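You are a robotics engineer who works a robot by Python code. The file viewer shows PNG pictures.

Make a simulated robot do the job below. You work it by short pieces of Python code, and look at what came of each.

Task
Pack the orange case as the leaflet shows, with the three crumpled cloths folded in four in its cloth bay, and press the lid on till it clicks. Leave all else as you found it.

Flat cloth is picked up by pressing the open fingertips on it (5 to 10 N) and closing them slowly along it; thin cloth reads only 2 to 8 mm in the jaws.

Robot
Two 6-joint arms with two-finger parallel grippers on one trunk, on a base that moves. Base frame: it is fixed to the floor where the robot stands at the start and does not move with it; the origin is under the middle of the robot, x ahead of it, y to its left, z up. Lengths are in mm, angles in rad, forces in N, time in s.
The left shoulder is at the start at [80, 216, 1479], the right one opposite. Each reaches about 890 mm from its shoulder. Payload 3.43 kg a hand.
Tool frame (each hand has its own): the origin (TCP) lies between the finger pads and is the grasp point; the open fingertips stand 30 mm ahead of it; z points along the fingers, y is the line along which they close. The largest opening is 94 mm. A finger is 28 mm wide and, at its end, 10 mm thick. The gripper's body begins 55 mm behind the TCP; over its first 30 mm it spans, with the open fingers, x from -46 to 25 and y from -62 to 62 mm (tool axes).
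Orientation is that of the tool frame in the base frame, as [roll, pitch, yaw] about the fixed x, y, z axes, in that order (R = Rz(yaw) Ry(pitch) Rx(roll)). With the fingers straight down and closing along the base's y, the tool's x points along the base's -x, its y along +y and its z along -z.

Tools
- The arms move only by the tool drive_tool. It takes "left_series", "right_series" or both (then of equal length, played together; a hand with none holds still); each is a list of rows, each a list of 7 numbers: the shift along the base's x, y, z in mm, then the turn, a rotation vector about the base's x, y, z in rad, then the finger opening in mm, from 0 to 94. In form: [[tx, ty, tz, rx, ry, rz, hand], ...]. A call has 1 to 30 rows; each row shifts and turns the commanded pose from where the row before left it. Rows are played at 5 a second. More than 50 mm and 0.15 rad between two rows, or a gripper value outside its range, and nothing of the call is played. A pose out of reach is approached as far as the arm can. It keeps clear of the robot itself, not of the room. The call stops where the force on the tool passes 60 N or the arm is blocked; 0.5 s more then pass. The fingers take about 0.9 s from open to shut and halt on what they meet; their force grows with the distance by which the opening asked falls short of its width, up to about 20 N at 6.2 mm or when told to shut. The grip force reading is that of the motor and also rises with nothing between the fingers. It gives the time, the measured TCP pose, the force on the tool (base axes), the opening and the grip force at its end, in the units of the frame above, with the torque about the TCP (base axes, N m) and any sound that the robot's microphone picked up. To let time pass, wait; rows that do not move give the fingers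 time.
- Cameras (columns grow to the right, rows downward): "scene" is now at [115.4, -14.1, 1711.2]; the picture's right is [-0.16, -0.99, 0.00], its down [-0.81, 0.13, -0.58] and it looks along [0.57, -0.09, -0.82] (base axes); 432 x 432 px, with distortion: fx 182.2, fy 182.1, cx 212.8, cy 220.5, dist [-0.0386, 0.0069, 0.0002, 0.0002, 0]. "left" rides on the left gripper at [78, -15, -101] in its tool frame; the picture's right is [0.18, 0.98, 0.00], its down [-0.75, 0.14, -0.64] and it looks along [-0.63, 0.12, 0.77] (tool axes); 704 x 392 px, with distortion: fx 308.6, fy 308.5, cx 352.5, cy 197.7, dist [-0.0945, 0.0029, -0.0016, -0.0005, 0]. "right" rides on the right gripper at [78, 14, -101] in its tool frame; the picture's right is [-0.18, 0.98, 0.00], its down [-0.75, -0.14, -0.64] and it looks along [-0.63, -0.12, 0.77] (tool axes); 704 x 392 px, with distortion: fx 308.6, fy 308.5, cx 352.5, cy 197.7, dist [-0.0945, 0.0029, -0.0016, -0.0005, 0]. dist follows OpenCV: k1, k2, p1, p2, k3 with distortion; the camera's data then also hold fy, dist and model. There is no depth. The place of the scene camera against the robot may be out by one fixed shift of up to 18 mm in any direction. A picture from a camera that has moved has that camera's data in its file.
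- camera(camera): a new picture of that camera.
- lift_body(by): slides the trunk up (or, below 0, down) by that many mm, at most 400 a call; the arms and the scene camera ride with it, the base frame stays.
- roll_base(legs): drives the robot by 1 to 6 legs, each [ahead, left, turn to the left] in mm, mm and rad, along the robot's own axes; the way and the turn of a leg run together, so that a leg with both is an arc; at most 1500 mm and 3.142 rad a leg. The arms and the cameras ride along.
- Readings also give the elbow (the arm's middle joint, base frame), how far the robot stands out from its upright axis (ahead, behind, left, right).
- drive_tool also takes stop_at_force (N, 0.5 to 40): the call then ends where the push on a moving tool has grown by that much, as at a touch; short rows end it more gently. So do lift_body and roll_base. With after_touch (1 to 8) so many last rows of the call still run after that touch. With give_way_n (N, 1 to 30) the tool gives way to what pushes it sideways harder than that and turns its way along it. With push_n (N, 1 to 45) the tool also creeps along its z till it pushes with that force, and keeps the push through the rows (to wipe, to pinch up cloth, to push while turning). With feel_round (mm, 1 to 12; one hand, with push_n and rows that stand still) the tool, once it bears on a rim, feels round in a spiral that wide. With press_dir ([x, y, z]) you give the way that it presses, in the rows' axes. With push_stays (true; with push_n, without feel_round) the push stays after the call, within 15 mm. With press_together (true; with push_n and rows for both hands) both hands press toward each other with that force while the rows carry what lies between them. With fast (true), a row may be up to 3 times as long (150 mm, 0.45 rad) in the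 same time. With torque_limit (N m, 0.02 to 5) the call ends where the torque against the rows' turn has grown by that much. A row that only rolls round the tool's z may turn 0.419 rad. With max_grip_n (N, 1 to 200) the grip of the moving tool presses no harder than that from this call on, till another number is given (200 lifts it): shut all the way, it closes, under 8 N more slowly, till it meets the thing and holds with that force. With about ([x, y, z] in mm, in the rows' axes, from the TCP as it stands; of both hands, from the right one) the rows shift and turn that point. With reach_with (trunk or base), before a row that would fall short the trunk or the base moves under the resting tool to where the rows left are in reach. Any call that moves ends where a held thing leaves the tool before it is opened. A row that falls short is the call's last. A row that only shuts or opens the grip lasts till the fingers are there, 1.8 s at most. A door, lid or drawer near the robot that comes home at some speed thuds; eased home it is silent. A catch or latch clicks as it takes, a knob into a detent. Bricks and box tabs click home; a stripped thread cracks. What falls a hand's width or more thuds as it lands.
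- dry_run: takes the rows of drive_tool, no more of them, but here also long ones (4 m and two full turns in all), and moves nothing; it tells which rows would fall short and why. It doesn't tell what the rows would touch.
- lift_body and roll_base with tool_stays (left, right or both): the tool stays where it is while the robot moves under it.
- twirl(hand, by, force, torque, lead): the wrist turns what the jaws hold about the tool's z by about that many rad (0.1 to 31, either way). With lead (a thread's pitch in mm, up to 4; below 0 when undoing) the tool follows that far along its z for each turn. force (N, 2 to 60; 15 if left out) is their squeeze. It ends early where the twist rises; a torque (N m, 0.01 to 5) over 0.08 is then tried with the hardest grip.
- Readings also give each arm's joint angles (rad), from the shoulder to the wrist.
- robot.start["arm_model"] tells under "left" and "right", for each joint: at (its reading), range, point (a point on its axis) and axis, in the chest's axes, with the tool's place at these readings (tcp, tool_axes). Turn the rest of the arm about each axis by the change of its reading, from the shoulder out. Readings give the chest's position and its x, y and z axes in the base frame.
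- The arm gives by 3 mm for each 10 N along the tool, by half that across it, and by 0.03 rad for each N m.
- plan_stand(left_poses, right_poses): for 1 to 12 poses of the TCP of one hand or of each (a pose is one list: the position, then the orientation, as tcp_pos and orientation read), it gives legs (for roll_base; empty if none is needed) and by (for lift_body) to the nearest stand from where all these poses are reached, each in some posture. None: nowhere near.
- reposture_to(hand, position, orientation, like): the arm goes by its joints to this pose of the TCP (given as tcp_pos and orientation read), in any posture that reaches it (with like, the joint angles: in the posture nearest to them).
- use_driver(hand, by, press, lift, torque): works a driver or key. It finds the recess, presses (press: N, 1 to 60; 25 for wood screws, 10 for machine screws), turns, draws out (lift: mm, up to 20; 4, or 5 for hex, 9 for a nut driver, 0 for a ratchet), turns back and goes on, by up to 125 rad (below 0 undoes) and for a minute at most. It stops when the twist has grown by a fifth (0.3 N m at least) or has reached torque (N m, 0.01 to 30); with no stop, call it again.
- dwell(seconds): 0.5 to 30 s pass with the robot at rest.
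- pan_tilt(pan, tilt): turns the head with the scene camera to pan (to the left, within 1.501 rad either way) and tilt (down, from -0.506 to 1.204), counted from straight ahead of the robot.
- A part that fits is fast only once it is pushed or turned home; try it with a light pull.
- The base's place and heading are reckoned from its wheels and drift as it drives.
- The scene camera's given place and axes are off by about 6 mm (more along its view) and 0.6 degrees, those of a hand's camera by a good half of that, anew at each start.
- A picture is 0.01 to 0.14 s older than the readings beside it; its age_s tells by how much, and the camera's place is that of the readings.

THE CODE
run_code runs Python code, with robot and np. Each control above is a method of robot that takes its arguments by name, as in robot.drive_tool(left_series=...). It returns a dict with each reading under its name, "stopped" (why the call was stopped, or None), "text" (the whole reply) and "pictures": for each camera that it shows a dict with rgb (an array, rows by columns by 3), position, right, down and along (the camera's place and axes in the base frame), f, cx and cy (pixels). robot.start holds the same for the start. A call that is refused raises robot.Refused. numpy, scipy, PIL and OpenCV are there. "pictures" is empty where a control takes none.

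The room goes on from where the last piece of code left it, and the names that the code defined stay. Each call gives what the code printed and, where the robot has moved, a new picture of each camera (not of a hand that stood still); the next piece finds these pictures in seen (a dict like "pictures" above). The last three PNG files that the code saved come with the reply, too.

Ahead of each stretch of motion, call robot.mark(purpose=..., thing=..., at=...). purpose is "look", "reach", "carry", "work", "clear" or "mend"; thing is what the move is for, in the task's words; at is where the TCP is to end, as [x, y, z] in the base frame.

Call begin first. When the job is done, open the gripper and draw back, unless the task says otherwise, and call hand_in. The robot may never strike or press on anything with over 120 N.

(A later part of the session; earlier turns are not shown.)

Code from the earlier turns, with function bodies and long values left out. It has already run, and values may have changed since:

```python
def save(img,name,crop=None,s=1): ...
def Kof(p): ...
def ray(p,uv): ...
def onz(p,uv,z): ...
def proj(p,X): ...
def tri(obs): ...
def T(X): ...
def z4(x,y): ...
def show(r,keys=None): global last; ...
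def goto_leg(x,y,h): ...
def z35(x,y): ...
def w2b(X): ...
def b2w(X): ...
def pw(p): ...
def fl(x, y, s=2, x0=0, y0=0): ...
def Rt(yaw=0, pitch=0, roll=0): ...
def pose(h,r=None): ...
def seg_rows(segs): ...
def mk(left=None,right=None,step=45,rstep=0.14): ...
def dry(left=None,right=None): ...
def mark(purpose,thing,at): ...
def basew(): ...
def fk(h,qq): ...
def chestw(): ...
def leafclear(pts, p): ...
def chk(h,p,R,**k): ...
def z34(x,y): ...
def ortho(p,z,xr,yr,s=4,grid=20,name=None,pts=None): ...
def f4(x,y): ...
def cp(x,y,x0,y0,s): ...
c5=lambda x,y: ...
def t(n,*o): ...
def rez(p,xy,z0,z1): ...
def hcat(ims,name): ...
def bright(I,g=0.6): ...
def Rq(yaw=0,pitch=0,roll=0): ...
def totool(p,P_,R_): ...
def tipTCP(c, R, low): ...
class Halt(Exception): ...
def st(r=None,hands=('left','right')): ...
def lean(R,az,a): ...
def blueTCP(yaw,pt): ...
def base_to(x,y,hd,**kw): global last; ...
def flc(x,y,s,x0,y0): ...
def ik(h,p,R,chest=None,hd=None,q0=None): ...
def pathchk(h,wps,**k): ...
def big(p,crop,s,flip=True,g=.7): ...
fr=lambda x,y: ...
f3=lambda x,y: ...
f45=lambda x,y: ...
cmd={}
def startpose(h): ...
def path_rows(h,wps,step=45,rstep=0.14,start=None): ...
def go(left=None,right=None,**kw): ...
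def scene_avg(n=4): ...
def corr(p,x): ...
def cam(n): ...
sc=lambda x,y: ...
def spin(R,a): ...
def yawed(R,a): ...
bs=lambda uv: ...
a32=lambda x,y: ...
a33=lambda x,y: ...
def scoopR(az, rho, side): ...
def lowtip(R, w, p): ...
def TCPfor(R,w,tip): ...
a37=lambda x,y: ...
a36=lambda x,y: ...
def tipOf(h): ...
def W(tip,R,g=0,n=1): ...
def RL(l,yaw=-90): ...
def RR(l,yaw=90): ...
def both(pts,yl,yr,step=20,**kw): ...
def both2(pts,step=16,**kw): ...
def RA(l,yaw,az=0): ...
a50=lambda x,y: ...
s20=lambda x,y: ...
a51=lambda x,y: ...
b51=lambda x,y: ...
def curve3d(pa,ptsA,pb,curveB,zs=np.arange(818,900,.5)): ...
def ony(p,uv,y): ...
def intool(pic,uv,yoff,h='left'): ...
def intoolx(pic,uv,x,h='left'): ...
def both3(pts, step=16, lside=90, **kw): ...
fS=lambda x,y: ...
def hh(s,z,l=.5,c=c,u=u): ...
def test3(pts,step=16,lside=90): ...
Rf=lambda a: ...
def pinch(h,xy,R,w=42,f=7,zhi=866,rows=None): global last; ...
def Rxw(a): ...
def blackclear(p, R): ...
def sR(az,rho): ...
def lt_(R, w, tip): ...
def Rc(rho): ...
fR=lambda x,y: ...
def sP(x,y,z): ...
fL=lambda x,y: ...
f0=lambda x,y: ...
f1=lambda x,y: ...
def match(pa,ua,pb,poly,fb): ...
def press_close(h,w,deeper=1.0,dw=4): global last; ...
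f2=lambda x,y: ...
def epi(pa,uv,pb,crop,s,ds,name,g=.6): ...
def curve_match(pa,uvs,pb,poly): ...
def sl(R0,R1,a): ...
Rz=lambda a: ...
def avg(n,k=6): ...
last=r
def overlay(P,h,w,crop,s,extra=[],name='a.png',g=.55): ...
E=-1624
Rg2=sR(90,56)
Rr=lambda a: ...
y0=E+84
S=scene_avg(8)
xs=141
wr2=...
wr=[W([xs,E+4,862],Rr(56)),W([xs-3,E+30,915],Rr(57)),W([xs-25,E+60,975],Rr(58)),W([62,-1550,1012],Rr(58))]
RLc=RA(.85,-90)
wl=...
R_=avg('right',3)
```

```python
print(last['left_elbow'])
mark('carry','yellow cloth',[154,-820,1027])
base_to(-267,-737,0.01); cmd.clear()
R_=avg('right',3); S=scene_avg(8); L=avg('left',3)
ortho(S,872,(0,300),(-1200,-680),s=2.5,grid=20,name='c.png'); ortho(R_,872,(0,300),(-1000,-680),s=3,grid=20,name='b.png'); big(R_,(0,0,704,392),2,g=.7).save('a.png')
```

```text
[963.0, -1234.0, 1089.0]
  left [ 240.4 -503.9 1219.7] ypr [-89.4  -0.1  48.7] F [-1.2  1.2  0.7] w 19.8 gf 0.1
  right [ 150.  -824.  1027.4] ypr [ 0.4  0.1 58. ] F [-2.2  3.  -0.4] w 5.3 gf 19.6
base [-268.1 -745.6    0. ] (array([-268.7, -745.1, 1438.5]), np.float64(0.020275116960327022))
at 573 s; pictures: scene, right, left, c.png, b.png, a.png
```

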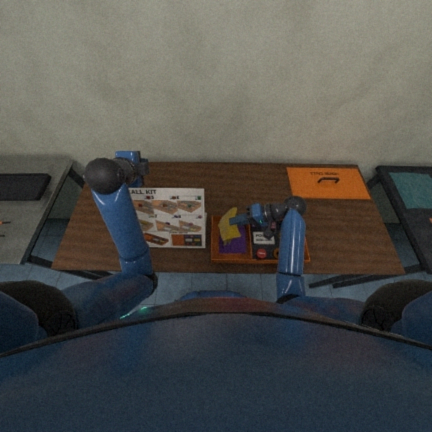

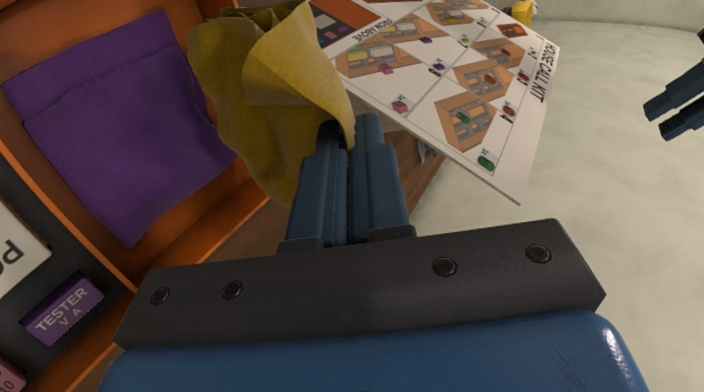

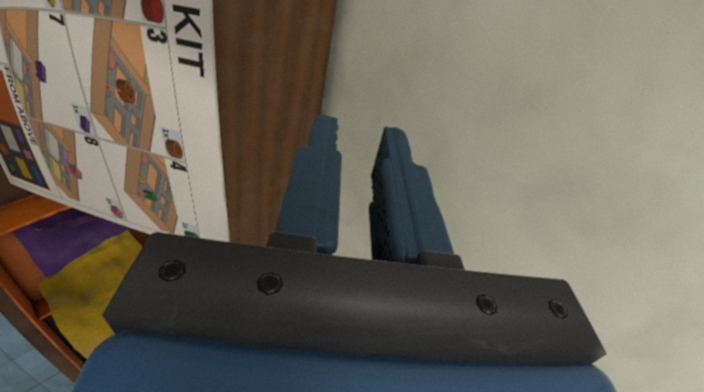

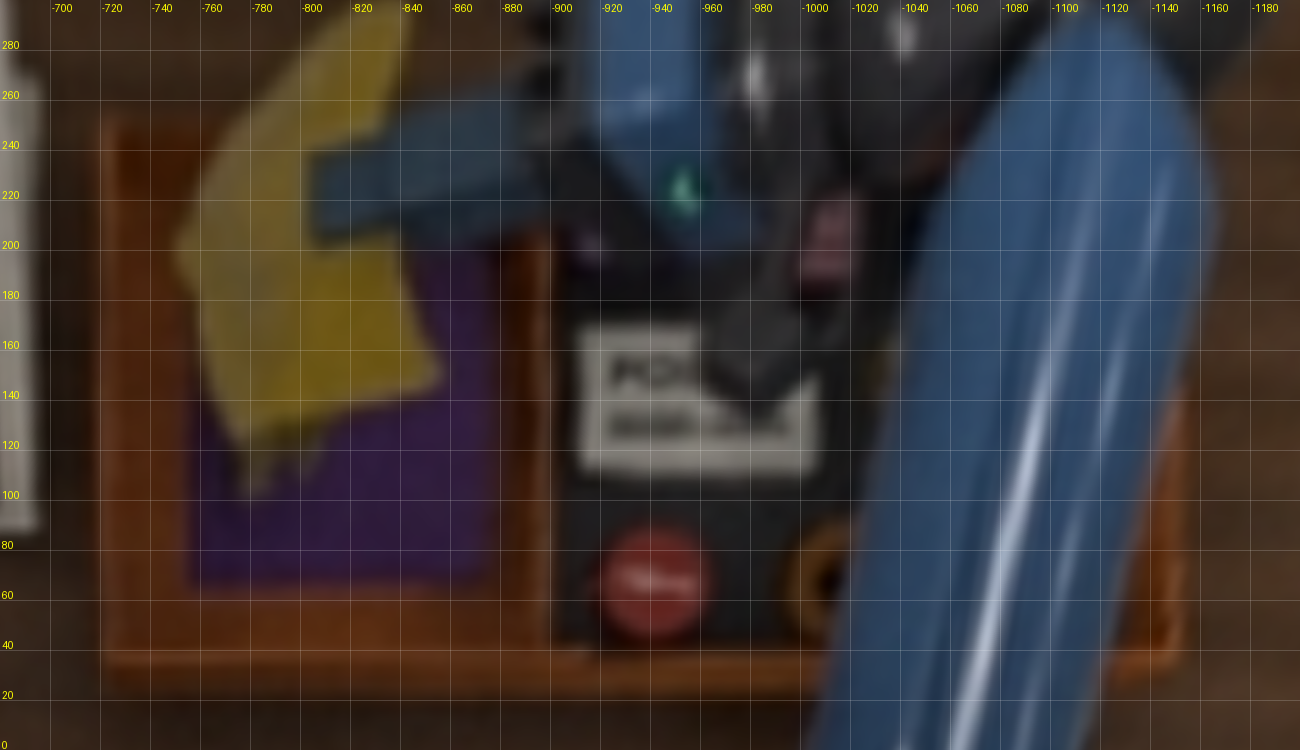

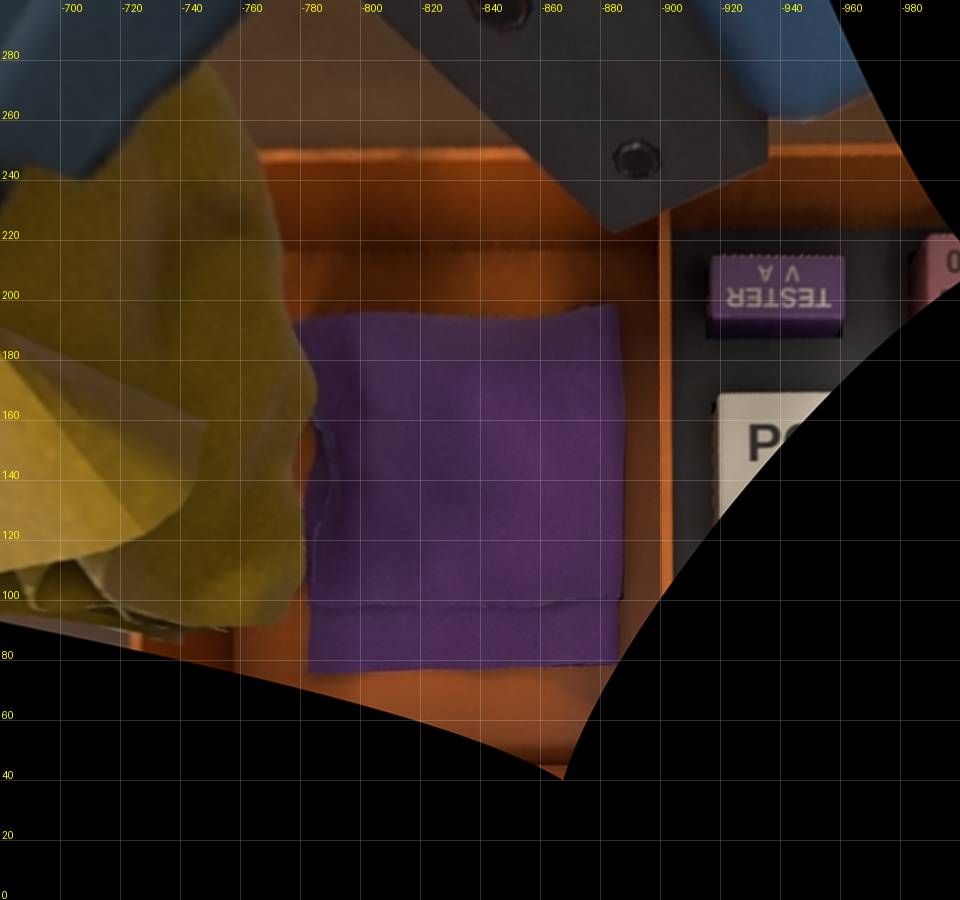

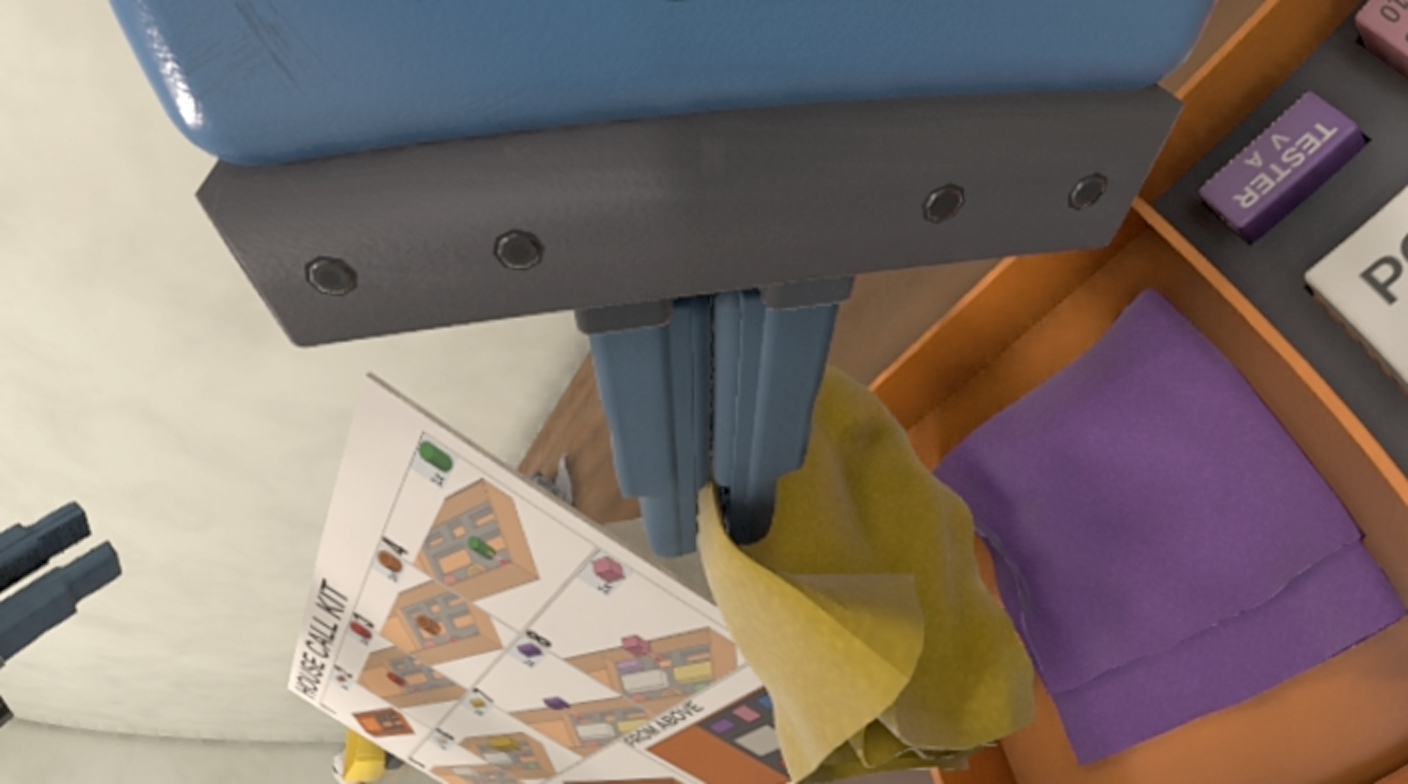

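```python
xb=118
Rb=lambda a: Rz(0.6)@Rr(a)
wr=[W([xb+8,-786,990],Rb(46)),W([xb,-764,960],Rb(38))]
pathchk('right',wr)
mark('carry','yellow cloth',W([xb,-858,857],Rb(27))[0])
go(right=wr,step=12,rstep=.09)
R_=avg('right',3); S=scene_avg(8); L=avg('left',3)
ortho(S,845,(0,300),(-1000,-680),s=3,grid=20,name='c.png'); big(R_,(0,0,704,392),2,g=.7).save('a.png')
```

```text
right [ 126.2 -807.6 1010.8] maxerr 0.0 leaf 122 elbowz 1074 [0.01, -0.09, 0.0, 2.03, 0.84, -1.82, 0.27]
right [ 118.2 -782.5  983.6] maxerr 0.0 leaf 100 elbowz 1074 [-0.14, -0.11, 0.0, 2.02, 0.67, -1.74, 0.33]
  right [ 118.2 -781.2  983.5] ypr [ 0.7 -0.1 37.9] F [-2.6 -1.   1.4] w 3.3 gf 20.2
at 575 s; pictures: scene, right, c.png, a.png
```

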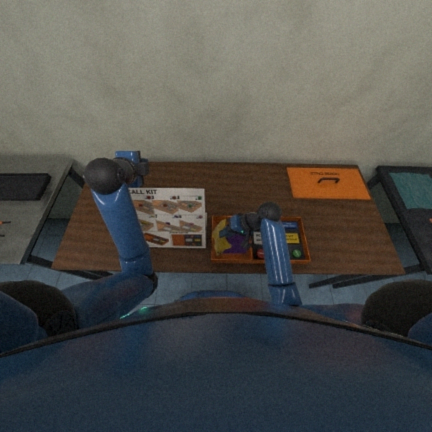

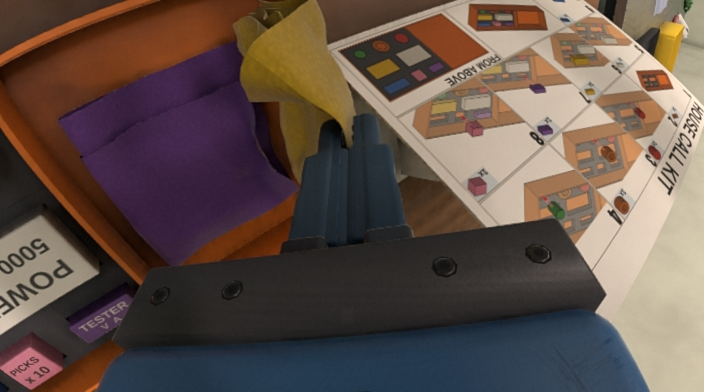

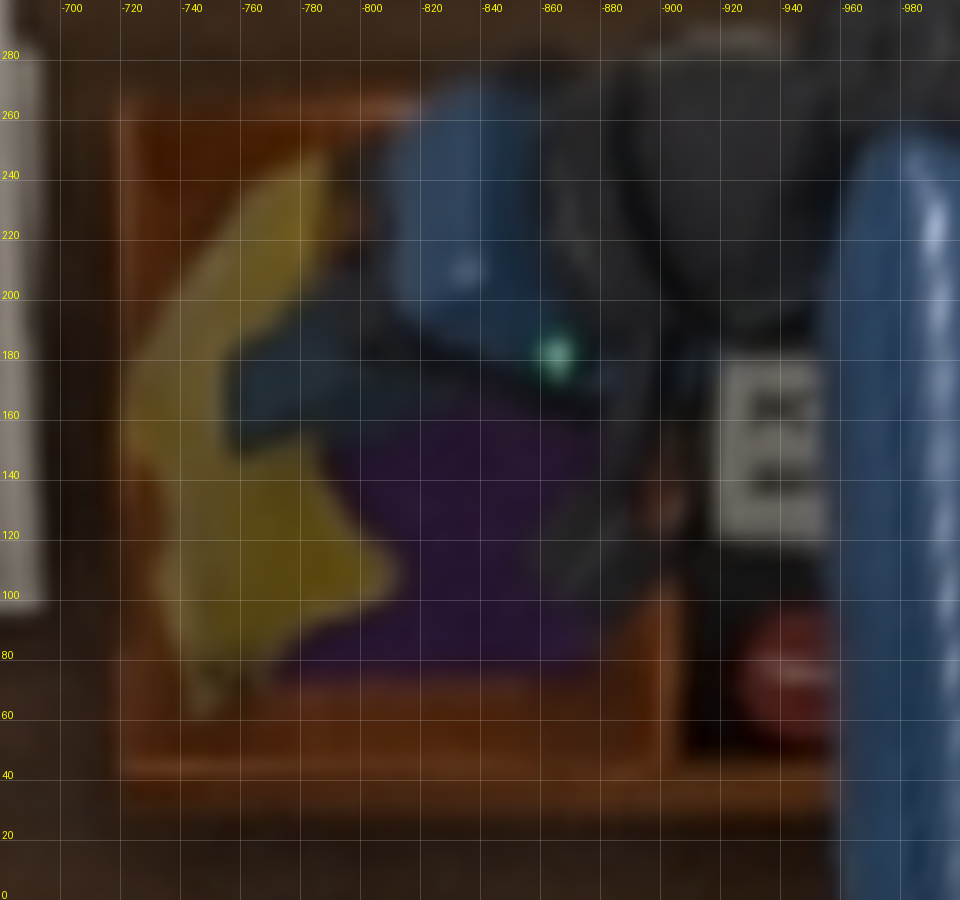

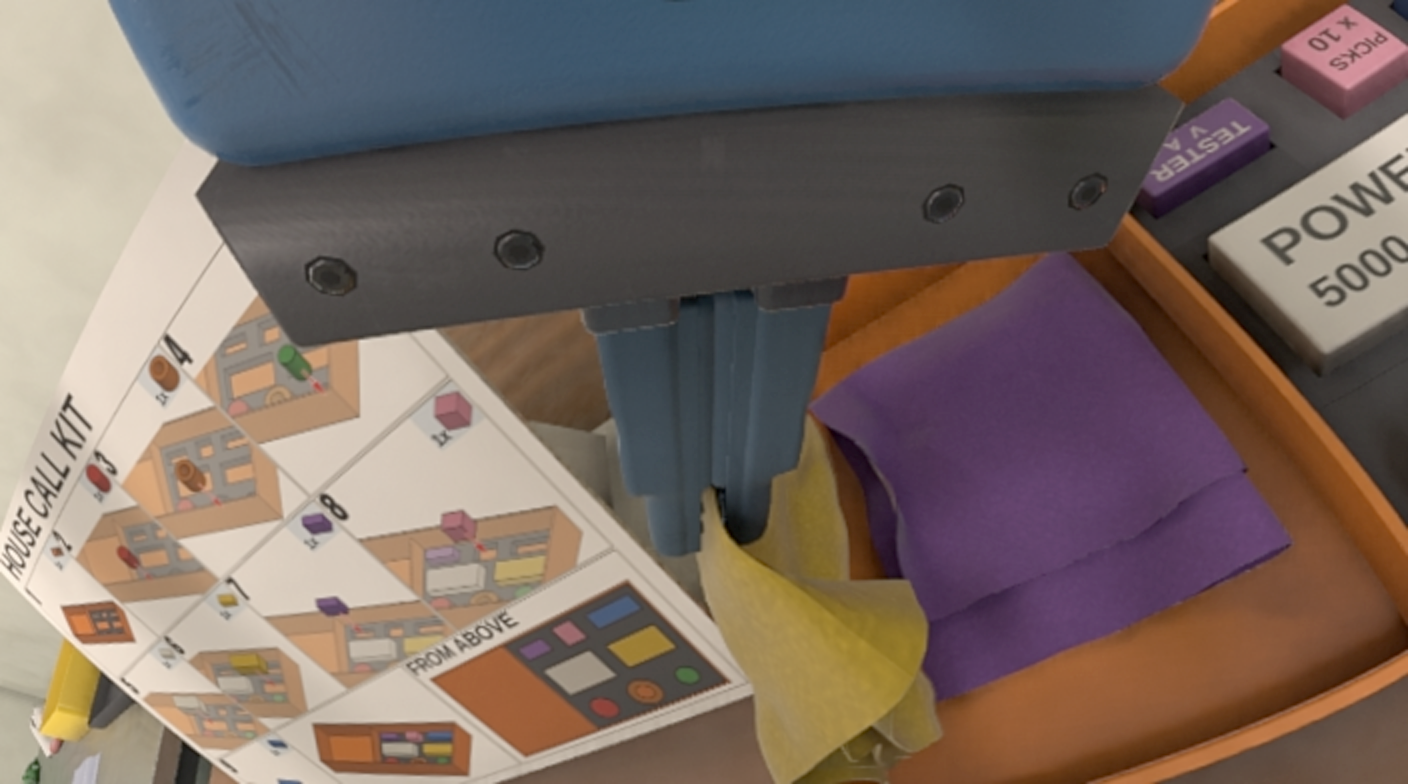

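```python
wr=[W([xb,-772,940],Rb(36)),W([xb,-790,922],Rb(35)),W([xb,-821,897],Rb(33)),W([xb,-845,874],Rb(30)),W([xb,-858,855],Rb(27))]
go(right=wr,step=10,rstep=.09)
R_=avg('right',3); S=scene_avg(8); L=avg('left',3)
ortho(S,848,(0,300),(-1000,-680),s=3,grid=20,name='c.png'); big(R_,(0,0,704,392),2,g=.7).save('a.png')
```

```text
right [ 119.  -871.2  882. ] ypr [ 0.5  0.1 27. ] F [-0.7  2.4  1.5] w 3.3 gf 20.0
at 579 s; pictures: scene, right, c.png, a.png
```

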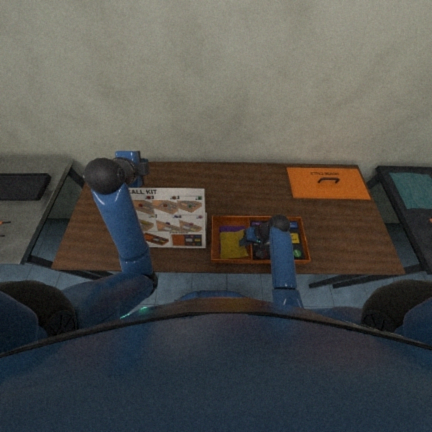

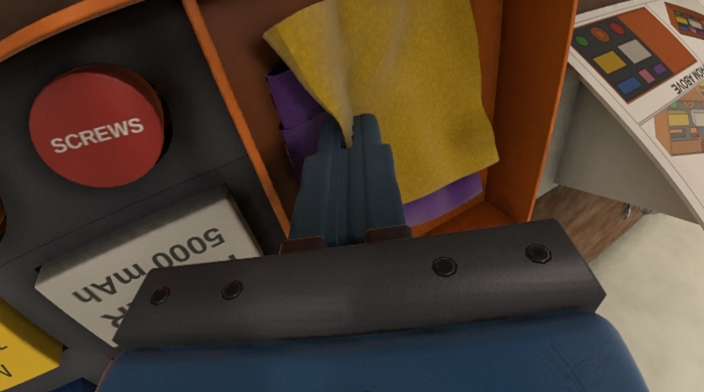

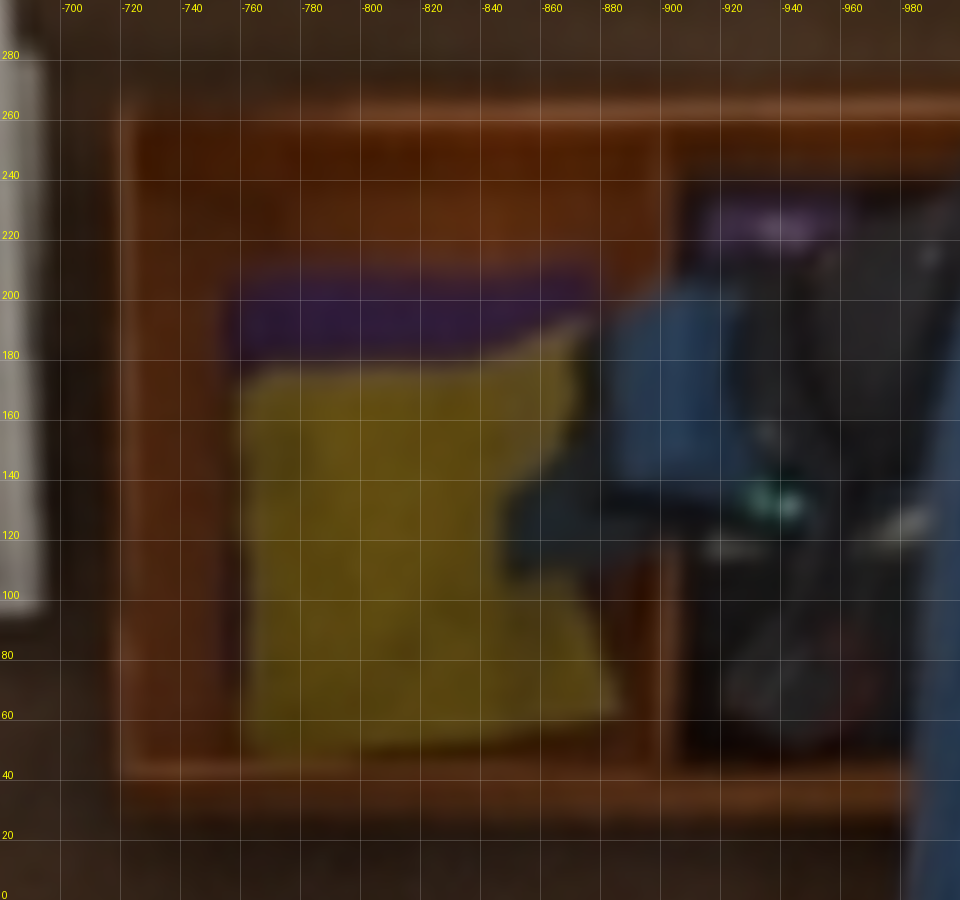

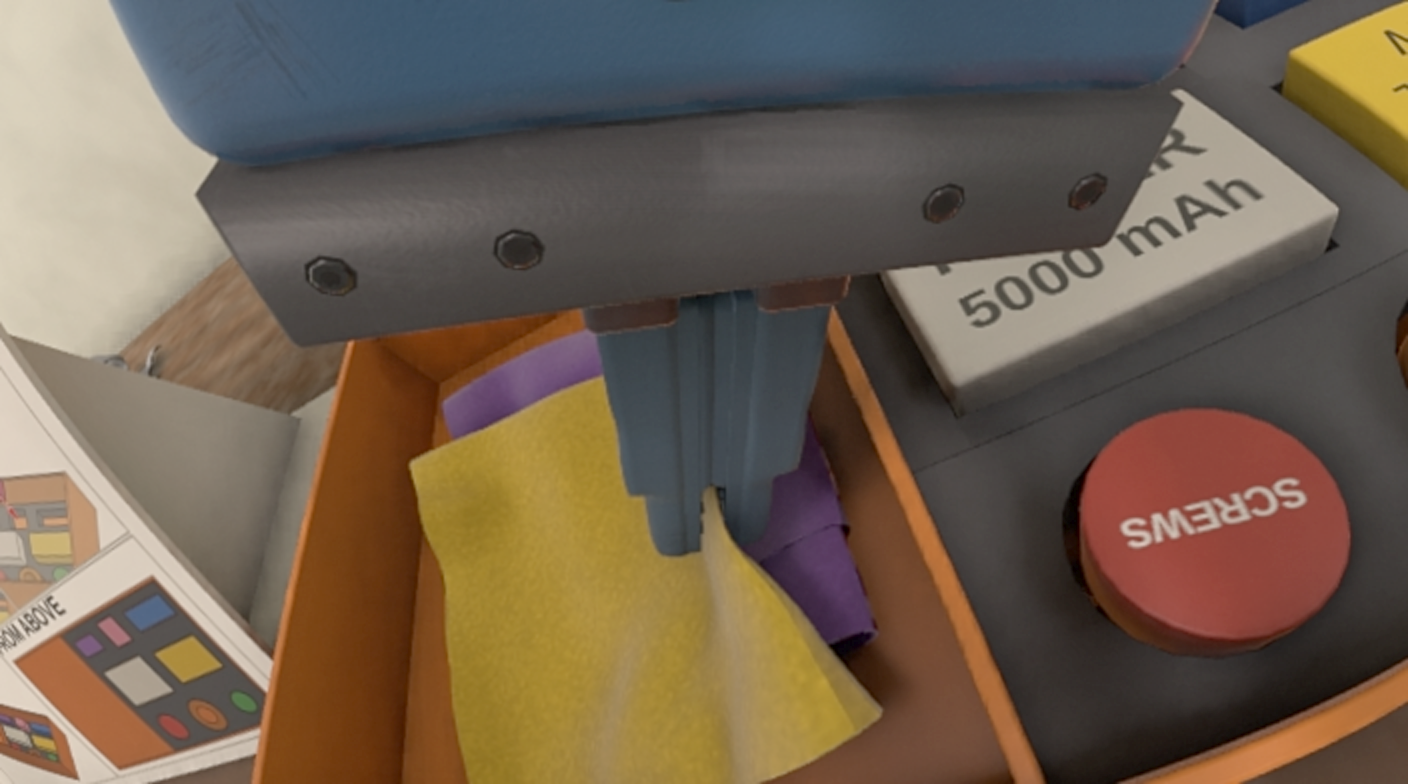

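```python
wr=[W([xb,-858,853],Rb(27),16,1),W([xb,-862,862],Rb(22),20),W([xb,-872,890],Rb(18),22),W([xb-10,-890,950],Rb(12),26)]
mark('clear','yellow cloth',wr[-1][0])
go(right=wr,step=16,rstep=.1)
R_=avg('right',3); S=scene_avg(8); L=avg('left',3)
ortho(R_,846,(0,300),(-1000,-680),s=3,grid=20,name='c.png'); big(R_,(0,0,704,392),2,g=.7).save('a.png'); big(L,(0,170,200,392),4,flip=False,g=.7).save('b.png')
```

```text
right [ 108.1 -896.2  979.6] ypr [ 0.4 -0.2 12.1] F [-1.7  2.  -0.8] w 26.3 gf 0.1
at 581 s; pictures: scene, right, c.png, a.png, b.png
```

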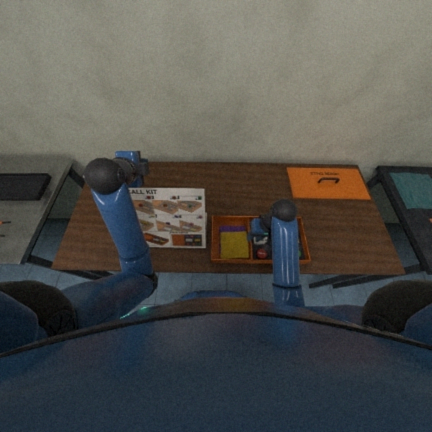

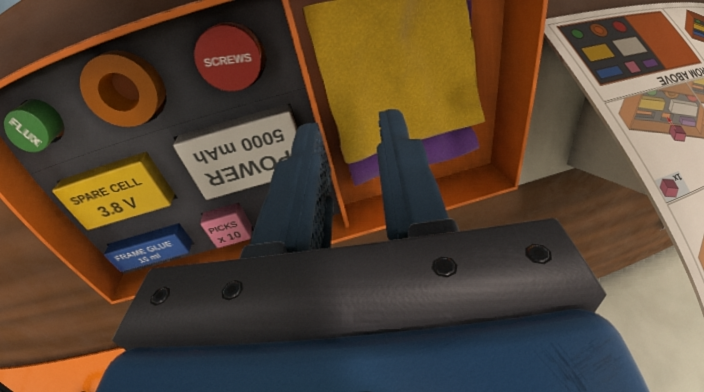

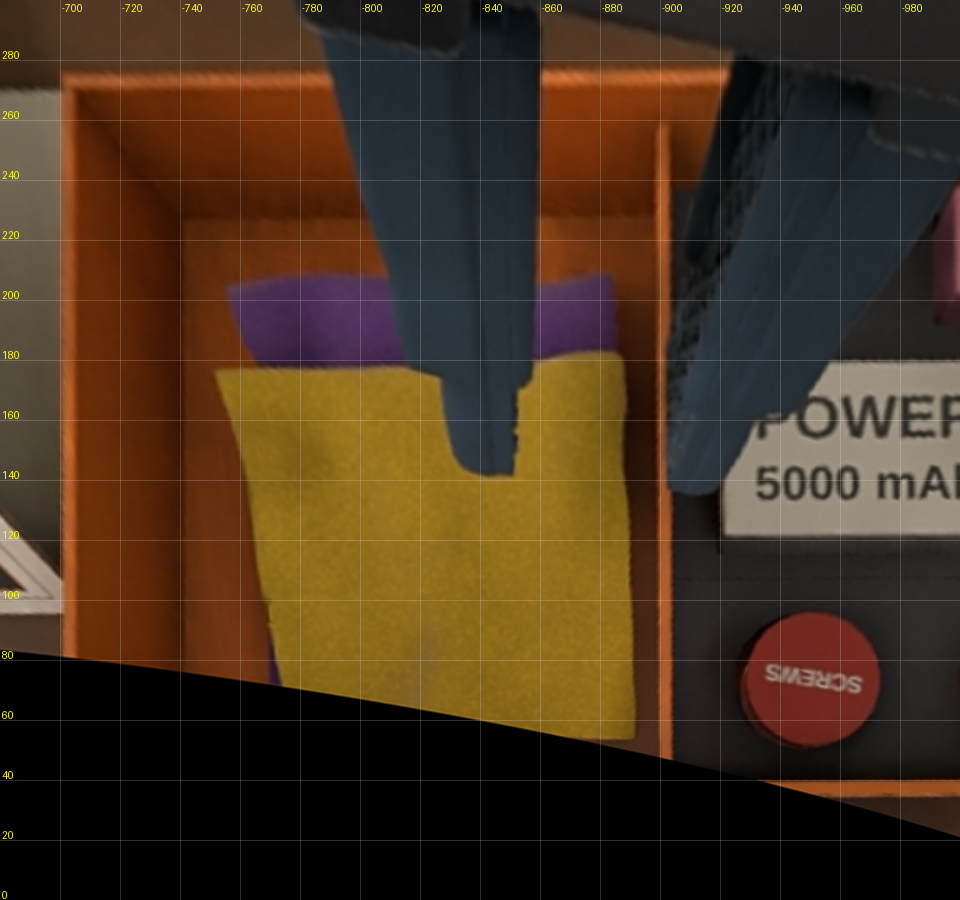

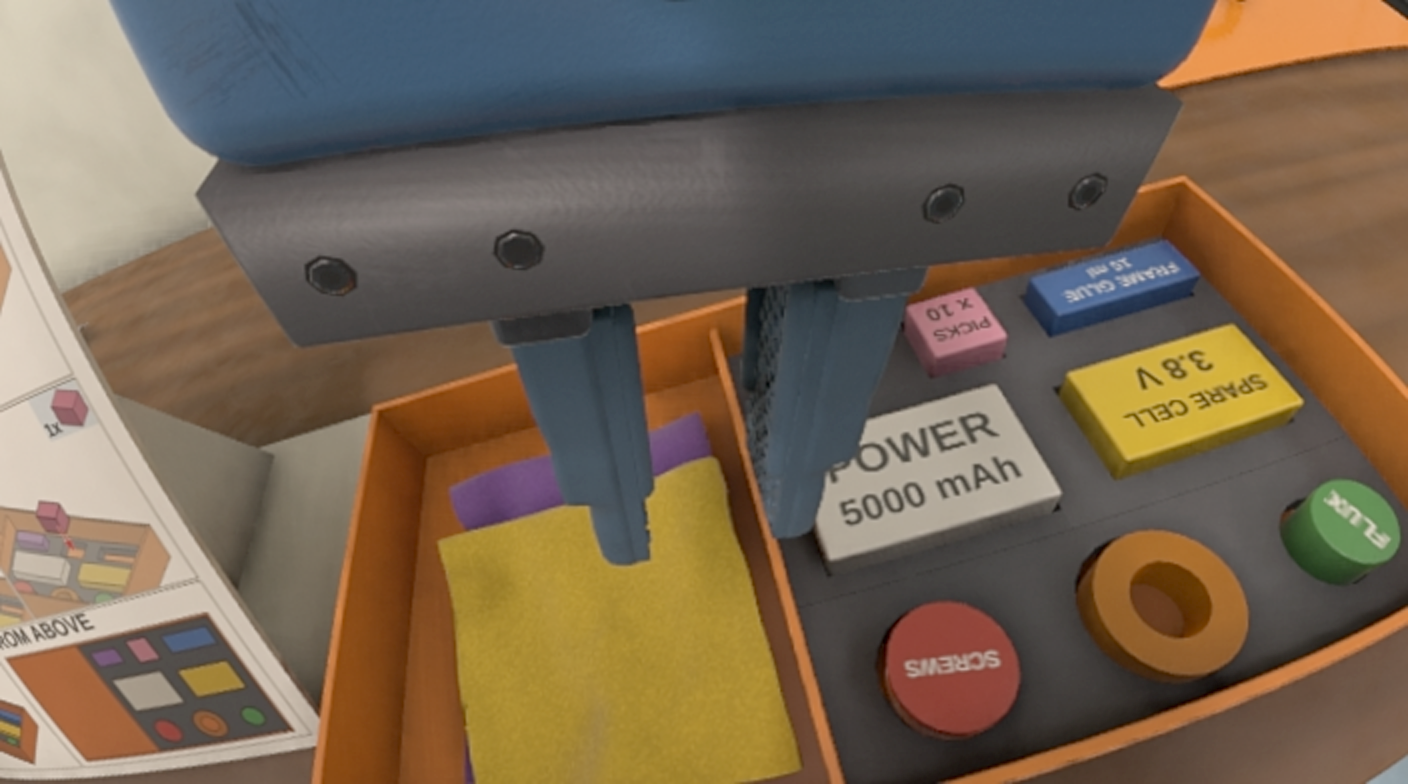

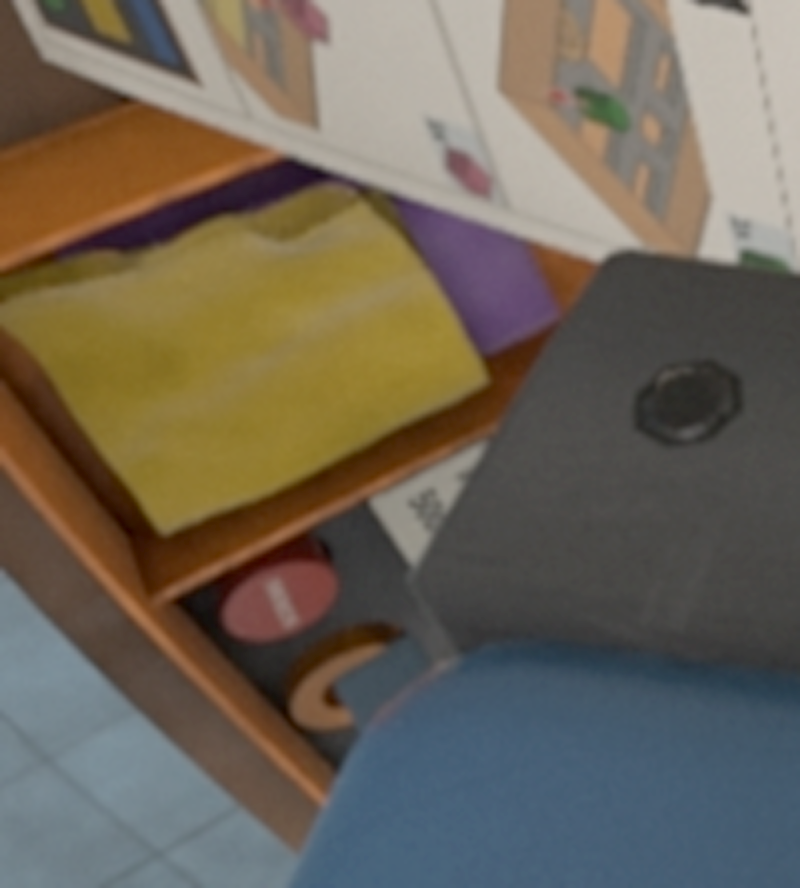

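```python
t('far-left',(R_,fl(440,542)),(L,cp(362,196,0,170,4)))
t('far-right',(R_,fl(718,459)),(L,cp(490,382,0,170,4)))
t('near-right',(R_,fl(802,768)),(L,cp(163,533,0,170,4)))
t('purple far-right',(R_,fl(700,414)),(L,cp(558,318,0,170,4)))
print(last['right_elbow'], basew())
for pose_ in [((-268+343,-745-184,1015),Rq(0,.45))]: chk('right',*pose_)
```

```text
far-left [ 168.6 -761.7  859.4] [1.2 1.2]
far-right [ 181.5 -888.7  846.4] [1.4 1.4]
near-right [  54.5 -891.5  840.9] [0.2 0.2]
purple far-right [ 217.1 -884.1  834.2] [1. 1.]
[819.0, -959.0, 1074.0] [-268.1 -745.2    0. ]
right [  75 -929 1015] err 0.0 [-0.14, -0.47, 0.0, 2.48, -0.07, -1.56, 0.15] elbow [-313.6 -978.2 1098.7] leaf 248
at 581 s; pictures: none, as the robot has not moved
```

```python
mark('clear','yellow cloth',[75,-929,1015])
go(right=[([75,-929,1015],Rq(0,.45),30)],step=30)
mark('reach','grey cloth',[240,-140,1220])
base_to(-271,-385,0.01); cmd.clear()
S=scene_avg(8); L=avg('left',4)
big(S,(120,120,300,260),7,flip=False,g=.7).save('a.png'); big(L,(0,0,704,392),2,flip=False,g=.8).save('b.png')
```

```text
right [  73.5 -929.4 1015.4] ypr [ 0.4 26.1 -0.1] F [ 1.  -0.9  0. ] w 30.2 gf 0.0
  left [ 240.9 -150.3 1219. ] ypr [-90.2   0.1  48.7] F [-1.4  1.1  1. ] w 19.8 gf 0.1
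  right [  69.8 -575.7 1015.3] ypr [-0.3 26.  -0.3] F [-0.6 -0.4  0.6] w 30.2 gf 0.1
base [-273.8 -384.2    0. ] (array([-271.1, -385. , 1438.5]), np.float64(0.008288458448906577))
at 585 s; pictures: scene, right, left, a.png, b.png
```

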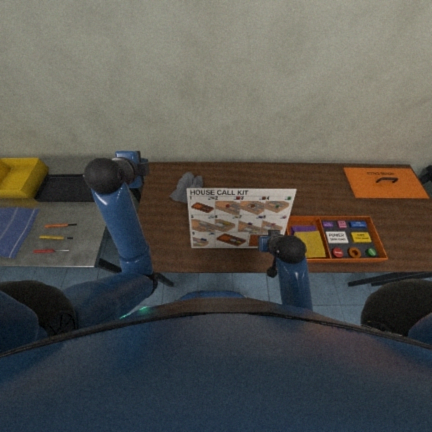

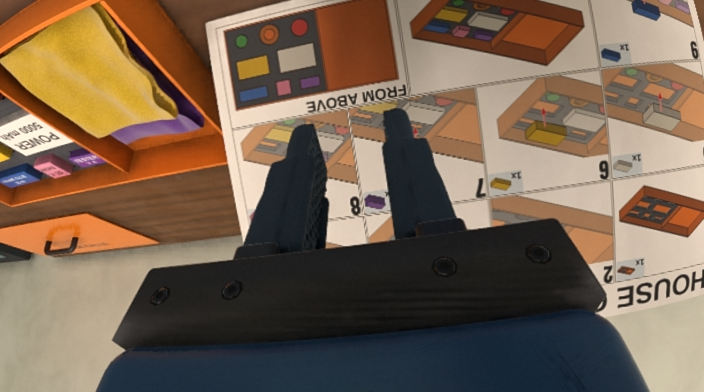

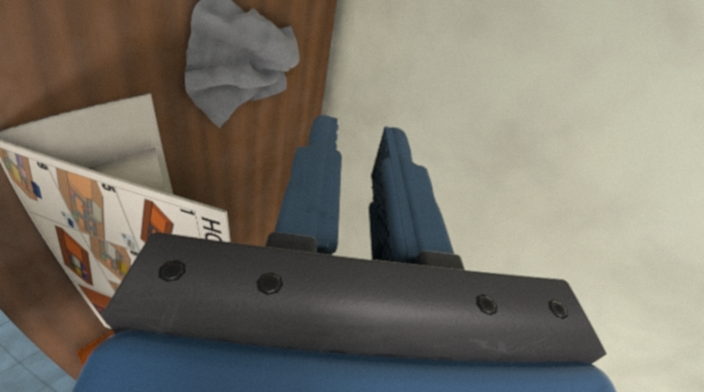

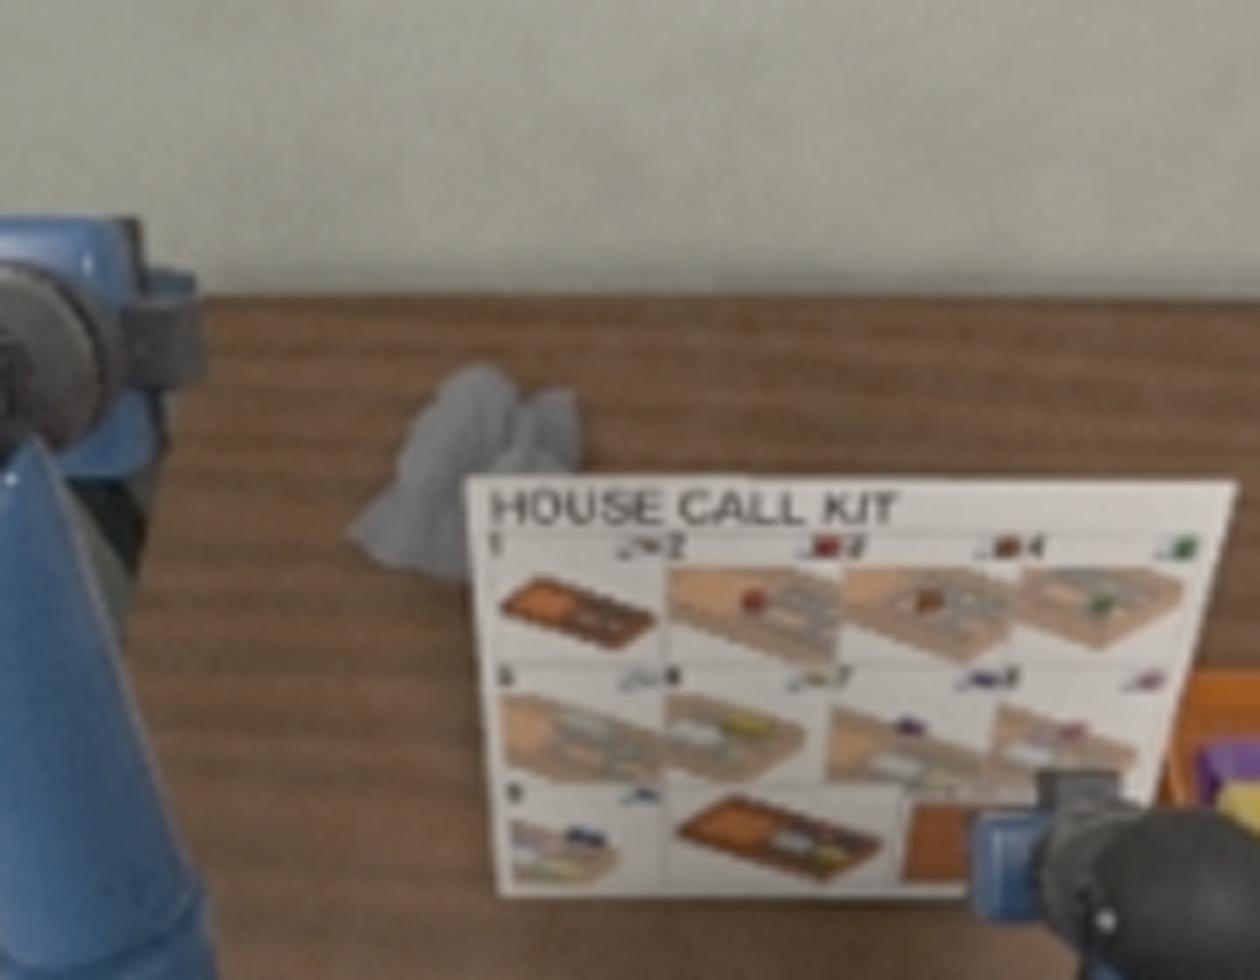

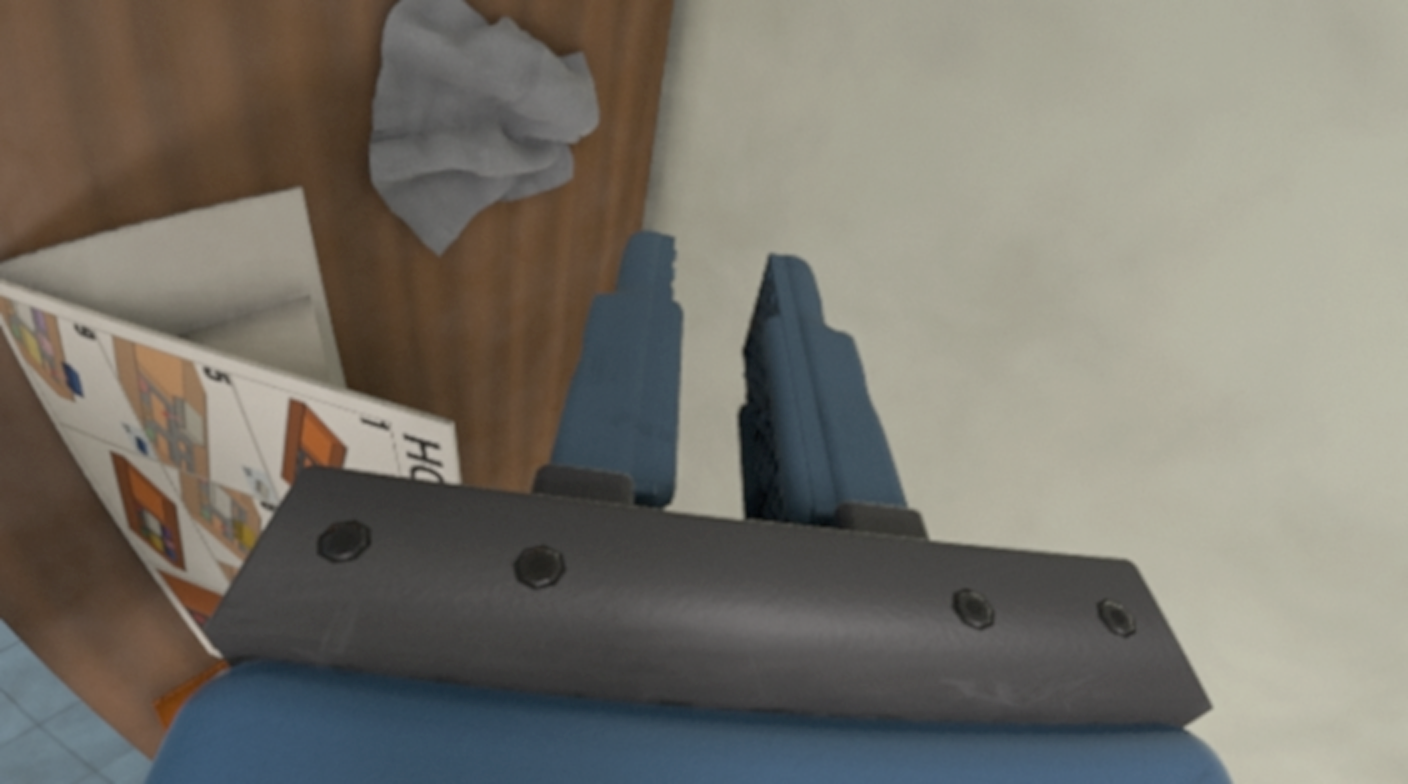

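```python
L1=avg('left',8); S=scene_avg(12)
ortho(L1,835,(280,600),(-380,-80),s=3,grid=20,name='a.png'); big(L1,(170,0,320,140),7,flip=False,g=.9).save('b.png'); ortho(S,835,(280,600),(-380,-80),s=3,grid=20,name='c.png')
print(last['left_joint angles'])
```

```text
[0.059, 0.183, 0.0, 2.484, 0.054, -1.819, -1.604]
at 585 s; pictures: a.png, b.png, c.png
```

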